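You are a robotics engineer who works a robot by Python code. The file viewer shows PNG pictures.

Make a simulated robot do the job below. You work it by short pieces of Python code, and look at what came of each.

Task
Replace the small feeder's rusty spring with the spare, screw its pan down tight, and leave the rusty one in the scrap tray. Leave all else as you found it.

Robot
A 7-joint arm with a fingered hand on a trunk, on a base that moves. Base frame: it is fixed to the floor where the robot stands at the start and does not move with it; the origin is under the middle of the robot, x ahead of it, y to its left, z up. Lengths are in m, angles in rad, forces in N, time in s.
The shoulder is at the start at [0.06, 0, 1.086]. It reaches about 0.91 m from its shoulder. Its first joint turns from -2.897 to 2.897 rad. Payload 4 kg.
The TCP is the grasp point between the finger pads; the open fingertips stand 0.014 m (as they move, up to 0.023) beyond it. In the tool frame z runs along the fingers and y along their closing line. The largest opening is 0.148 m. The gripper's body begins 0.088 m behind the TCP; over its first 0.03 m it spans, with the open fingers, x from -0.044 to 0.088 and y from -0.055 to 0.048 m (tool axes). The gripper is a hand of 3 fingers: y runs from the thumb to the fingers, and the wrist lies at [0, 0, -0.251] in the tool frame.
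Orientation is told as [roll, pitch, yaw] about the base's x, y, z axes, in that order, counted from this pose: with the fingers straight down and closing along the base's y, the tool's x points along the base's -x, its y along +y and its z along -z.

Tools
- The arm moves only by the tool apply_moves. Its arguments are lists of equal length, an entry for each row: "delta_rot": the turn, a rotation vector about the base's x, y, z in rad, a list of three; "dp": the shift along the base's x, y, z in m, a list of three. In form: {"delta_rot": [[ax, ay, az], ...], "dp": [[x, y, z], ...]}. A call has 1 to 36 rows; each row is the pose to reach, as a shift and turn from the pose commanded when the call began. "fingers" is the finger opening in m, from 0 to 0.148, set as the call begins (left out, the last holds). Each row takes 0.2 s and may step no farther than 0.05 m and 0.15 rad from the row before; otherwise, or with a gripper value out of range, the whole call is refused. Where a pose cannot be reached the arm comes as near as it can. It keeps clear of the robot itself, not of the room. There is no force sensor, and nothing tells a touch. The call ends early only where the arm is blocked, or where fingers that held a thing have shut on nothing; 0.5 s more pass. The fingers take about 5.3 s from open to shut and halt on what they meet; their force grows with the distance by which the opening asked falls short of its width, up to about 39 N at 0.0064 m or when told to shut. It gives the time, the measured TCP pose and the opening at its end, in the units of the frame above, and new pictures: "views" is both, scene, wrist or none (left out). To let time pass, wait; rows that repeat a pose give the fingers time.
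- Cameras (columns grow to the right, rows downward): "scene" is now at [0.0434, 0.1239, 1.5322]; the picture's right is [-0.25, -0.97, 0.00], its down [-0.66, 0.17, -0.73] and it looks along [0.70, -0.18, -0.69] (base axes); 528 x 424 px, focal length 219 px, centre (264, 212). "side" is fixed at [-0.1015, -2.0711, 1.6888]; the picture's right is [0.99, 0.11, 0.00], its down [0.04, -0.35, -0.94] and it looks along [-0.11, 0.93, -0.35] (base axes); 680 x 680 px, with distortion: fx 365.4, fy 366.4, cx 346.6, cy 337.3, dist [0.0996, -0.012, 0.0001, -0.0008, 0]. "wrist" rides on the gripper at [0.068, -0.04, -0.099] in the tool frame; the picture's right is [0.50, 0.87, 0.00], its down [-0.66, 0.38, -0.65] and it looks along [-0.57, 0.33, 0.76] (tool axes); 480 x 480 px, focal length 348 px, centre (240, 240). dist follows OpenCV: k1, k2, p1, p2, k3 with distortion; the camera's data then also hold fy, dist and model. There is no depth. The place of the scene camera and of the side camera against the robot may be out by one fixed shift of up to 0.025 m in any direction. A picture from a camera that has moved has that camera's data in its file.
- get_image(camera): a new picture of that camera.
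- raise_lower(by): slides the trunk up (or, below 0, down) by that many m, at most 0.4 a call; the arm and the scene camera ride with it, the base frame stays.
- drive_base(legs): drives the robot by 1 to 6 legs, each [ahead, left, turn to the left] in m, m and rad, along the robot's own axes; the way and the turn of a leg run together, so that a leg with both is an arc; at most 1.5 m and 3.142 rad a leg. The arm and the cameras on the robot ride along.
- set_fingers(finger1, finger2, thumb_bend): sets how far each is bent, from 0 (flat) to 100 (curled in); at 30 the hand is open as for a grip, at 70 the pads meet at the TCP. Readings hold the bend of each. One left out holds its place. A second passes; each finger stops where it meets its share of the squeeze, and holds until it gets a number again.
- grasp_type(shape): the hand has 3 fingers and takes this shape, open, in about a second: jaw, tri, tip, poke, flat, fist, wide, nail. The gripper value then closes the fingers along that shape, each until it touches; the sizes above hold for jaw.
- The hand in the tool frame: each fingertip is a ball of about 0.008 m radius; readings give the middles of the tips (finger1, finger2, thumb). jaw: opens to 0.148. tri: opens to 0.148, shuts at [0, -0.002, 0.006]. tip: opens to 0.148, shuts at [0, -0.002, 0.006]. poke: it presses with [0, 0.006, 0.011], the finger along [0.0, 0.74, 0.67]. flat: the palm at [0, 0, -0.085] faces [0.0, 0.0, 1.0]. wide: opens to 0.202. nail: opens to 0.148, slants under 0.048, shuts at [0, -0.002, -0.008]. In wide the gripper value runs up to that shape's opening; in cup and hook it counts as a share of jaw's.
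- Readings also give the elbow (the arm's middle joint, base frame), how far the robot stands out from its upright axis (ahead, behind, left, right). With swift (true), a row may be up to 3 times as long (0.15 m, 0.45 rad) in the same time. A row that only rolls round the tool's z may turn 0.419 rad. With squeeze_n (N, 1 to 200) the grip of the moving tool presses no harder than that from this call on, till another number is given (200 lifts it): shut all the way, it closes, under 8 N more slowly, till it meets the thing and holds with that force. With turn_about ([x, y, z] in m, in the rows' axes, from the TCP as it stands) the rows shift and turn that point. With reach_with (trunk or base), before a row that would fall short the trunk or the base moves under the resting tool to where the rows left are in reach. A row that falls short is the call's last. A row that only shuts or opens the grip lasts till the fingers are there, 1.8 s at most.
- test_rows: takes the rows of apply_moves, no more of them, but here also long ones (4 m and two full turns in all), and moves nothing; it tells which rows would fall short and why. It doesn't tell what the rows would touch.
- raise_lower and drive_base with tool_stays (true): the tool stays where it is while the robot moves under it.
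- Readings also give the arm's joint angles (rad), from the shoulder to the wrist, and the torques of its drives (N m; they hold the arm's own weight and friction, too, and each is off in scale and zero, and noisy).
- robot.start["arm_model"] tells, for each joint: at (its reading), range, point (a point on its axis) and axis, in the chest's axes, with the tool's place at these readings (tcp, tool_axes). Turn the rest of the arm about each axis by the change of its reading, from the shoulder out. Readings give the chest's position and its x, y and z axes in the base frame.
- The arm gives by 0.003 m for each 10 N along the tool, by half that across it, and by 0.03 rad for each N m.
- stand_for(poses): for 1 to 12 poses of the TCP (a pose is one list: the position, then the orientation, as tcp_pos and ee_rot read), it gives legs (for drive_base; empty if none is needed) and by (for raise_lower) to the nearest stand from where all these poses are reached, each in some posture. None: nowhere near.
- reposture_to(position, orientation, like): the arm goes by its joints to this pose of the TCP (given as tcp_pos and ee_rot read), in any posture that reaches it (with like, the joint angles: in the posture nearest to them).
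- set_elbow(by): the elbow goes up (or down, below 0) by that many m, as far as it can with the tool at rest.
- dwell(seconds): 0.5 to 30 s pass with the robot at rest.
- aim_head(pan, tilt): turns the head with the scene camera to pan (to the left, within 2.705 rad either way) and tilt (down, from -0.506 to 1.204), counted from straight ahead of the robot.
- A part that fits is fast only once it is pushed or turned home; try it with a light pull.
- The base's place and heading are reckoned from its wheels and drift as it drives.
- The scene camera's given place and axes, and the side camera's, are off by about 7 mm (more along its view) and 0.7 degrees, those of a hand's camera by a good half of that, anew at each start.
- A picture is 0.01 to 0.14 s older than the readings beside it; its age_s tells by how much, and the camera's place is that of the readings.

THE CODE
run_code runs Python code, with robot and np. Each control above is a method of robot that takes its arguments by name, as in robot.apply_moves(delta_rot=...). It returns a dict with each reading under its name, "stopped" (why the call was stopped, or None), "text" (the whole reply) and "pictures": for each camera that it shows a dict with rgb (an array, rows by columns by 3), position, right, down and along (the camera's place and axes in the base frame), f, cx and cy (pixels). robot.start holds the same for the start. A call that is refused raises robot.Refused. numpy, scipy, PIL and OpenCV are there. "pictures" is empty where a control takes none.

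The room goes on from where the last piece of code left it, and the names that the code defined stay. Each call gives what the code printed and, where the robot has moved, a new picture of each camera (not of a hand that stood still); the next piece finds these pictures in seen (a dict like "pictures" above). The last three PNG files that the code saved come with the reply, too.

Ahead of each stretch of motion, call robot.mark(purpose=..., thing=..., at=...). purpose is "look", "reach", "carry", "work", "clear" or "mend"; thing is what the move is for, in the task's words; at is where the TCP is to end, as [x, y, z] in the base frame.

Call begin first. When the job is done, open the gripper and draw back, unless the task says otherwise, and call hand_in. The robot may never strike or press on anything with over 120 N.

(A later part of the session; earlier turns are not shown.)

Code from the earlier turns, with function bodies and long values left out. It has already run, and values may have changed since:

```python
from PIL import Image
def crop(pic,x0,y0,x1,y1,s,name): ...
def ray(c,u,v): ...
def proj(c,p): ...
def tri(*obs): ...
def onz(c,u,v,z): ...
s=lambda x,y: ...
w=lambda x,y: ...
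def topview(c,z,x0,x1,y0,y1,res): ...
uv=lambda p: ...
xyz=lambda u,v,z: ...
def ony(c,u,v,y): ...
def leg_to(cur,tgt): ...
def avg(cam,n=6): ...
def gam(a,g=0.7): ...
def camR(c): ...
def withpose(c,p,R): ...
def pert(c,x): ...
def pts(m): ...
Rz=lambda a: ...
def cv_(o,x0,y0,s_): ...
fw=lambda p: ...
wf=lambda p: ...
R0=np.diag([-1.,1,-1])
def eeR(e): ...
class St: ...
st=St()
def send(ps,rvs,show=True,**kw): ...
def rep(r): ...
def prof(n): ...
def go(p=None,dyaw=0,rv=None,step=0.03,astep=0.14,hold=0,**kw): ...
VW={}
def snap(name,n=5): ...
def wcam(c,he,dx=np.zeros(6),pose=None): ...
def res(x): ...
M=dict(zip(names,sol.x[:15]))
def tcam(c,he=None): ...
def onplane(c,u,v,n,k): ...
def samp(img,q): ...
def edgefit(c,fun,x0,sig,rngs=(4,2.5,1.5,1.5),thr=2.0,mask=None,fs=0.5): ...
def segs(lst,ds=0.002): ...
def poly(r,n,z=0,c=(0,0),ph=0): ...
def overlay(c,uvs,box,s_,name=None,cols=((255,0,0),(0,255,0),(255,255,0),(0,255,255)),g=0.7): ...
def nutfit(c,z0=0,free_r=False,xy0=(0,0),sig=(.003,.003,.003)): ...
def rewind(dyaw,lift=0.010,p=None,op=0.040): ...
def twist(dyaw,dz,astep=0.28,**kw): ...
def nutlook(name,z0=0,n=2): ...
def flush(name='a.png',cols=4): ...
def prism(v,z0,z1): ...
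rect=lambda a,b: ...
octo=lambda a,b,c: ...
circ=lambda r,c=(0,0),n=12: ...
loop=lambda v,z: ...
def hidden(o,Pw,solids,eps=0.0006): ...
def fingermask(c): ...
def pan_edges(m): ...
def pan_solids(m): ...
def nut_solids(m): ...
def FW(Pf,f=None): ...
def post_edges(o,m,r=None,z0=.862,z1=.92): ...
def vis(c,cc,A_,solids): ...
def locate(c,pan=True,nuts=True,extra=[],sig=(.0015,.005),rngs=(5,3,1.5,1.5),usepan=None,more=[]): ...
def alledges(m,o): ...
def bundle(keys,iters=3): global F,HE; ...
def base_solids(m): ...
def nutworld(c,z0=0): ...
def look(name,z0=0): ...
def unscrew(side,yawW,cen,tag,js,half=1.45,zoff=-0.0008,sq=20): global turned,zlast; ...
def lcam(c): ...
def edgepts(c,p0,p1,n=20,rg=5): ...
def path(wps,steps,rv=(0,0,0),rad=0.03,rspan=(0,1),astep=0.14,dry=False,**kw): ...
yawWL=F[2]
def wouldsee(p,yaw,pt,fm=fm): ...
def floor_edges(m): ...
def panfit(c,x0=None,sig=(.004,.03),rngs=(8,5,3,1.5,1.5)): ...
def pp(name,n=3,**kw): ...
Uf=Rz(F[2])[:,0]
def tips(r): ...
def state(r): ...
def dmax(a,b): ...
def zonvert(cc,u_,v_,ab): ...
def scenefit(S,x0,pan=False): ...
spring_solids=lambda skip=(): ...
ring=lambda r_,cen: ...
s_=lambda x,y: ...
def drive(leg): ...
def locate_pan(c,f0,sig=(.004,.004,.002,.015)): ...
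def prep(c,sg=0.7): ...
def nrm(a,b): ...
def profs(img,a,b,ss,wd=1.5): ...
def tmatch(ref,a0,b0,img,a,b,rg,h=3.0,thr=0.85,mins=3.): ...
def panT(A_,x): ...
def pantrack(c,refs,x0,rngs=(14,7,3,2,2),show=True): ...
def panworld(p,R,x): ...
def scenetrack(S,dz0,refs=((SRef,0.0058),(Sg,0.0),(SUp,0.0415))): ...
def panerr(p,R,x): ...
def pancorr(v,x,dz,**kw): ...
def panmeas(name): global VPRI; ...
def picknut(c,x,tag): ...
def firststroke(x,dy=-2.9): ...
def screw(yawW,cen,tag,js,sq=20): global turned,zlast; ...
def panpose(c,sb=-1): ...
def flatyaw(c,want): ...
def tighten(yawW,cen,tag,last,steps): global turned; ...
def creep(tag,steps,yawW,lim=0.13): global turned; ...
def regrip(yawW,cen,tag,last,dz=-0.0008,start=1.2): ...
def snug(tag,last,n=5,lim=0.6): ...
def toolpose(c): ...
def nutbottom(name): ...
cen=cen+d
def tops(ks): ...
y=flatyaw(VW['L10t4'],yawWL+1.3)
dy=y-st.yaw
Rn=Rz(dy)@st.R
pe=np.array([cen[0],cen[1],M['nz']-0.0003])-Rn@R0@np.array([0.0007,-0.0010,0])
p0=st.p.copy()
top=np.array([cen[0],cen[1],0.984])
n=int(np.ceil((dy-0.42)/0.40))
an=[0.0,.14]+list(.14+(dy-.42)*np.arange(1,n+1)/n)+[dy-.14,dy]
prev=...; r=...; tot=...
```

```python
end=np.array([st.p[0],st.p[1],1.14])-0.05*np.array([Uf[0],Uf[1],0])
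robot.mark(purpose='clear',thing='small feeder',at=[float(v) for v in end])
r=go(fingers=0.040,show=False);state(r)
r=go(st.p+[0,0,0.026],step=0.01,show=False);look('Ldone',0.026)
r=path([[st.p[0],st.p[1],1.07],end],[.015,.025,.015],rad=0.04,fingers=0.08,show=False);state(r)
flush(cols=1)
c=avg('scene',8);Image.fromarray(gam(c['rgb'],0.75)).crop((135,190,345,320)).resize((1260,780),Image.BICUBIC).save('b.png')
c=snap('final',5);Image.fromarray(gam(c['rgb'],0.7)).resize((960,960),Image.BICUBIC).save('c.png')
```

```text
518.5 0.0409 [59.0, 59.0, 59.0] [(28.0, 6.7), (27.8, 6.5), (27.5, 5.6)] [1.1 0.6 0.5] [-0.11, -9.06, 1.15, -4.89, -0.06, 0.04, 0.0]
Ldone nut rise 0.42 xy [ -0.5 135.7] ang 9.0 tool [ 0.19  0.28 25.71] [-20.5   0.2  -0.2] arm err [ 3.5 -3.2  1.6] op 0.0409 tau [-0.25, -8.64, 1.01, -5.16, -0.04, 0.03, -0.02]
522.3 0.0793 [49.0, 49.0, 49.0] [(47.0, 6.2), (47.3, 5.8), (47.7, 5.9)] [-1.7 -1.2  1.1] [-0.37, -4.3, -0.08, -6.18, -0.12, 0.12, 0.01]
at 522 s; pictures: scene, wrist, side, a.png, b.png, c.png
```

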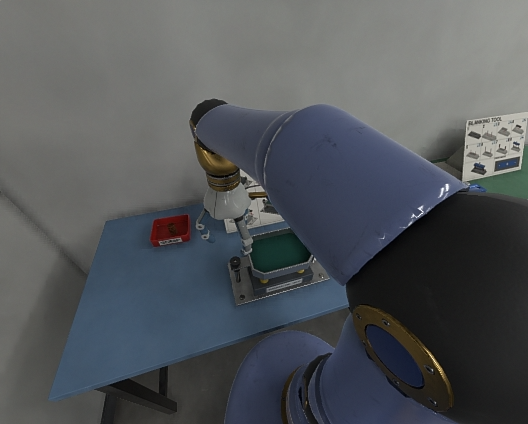

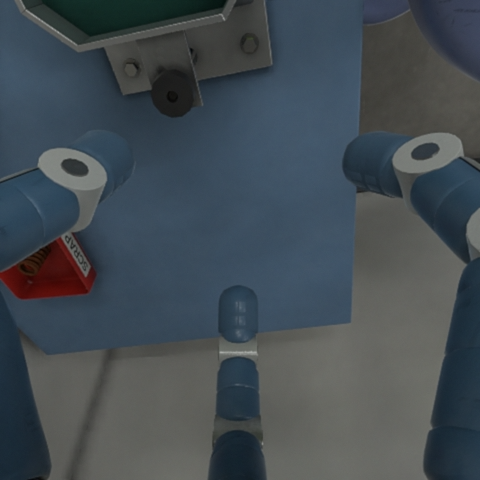

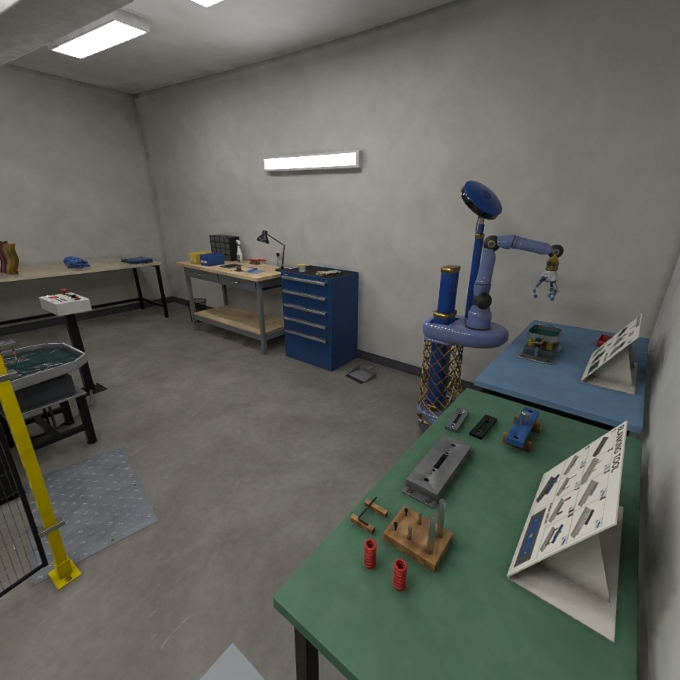

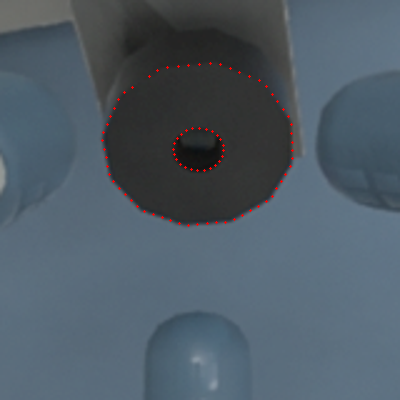

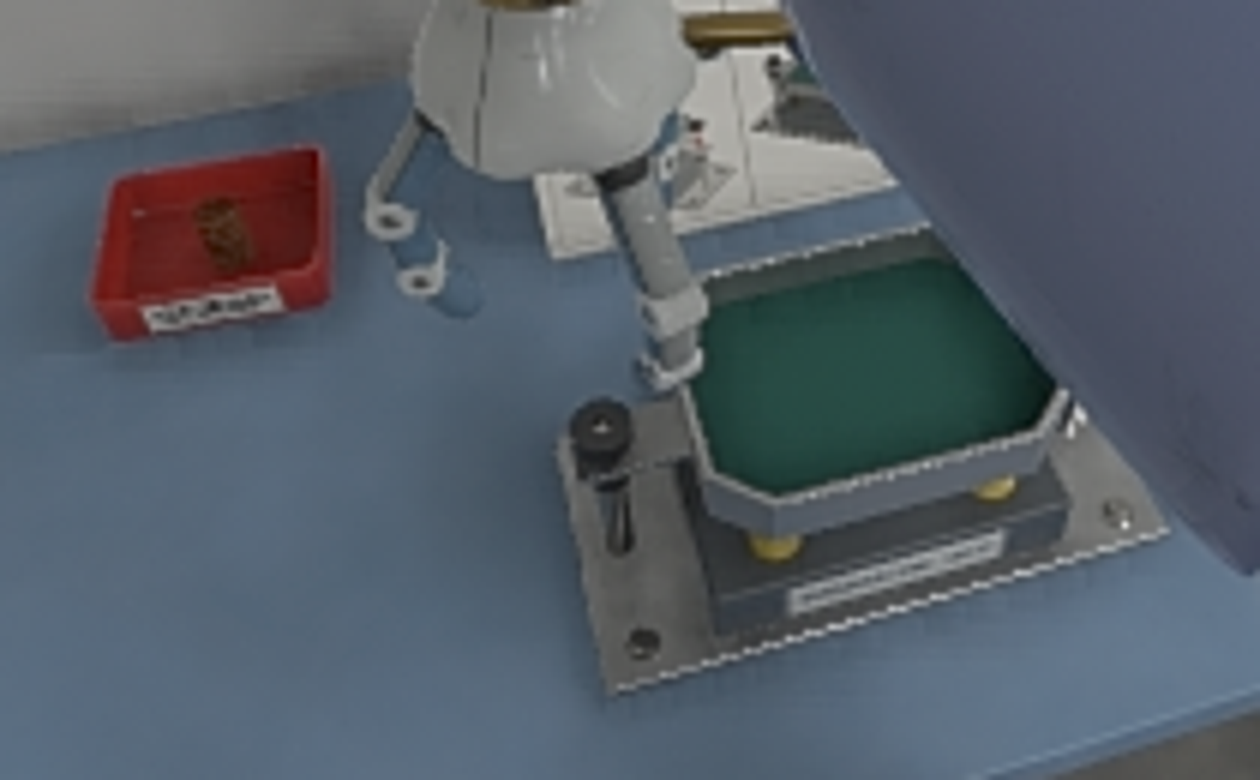

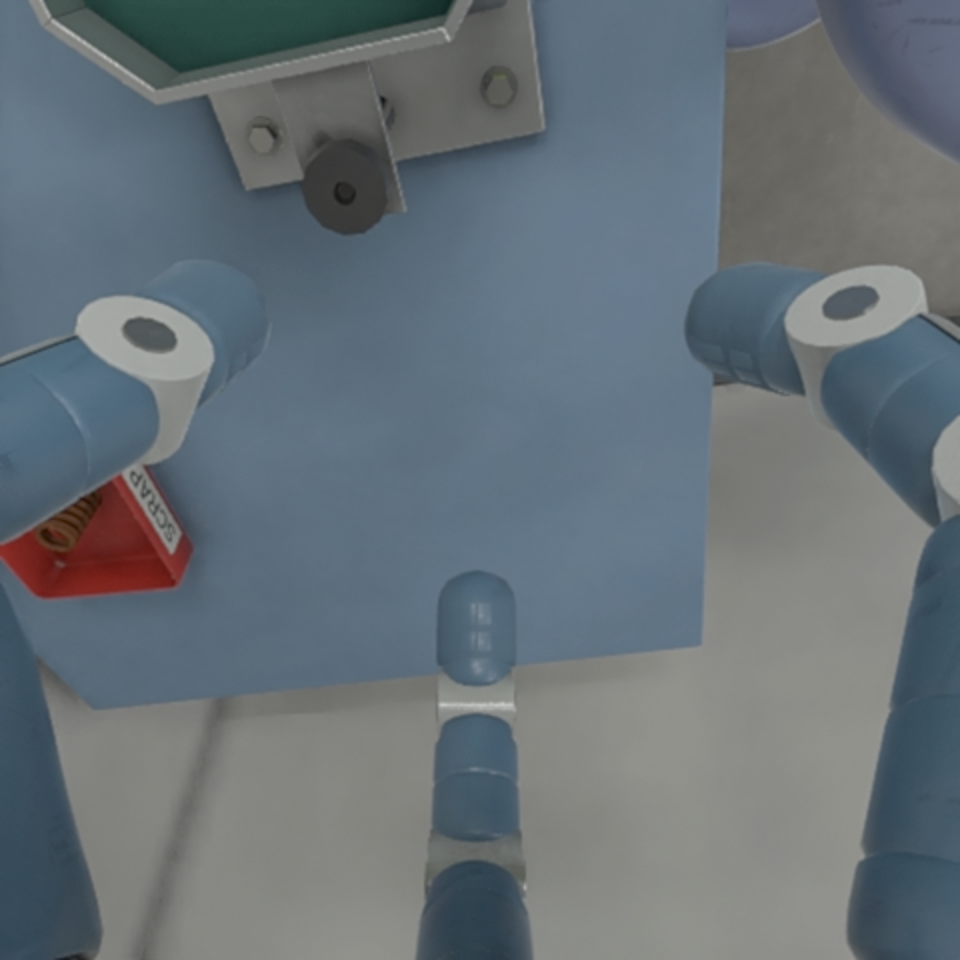

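Request:
hand_in()

```text
Handed in.
```

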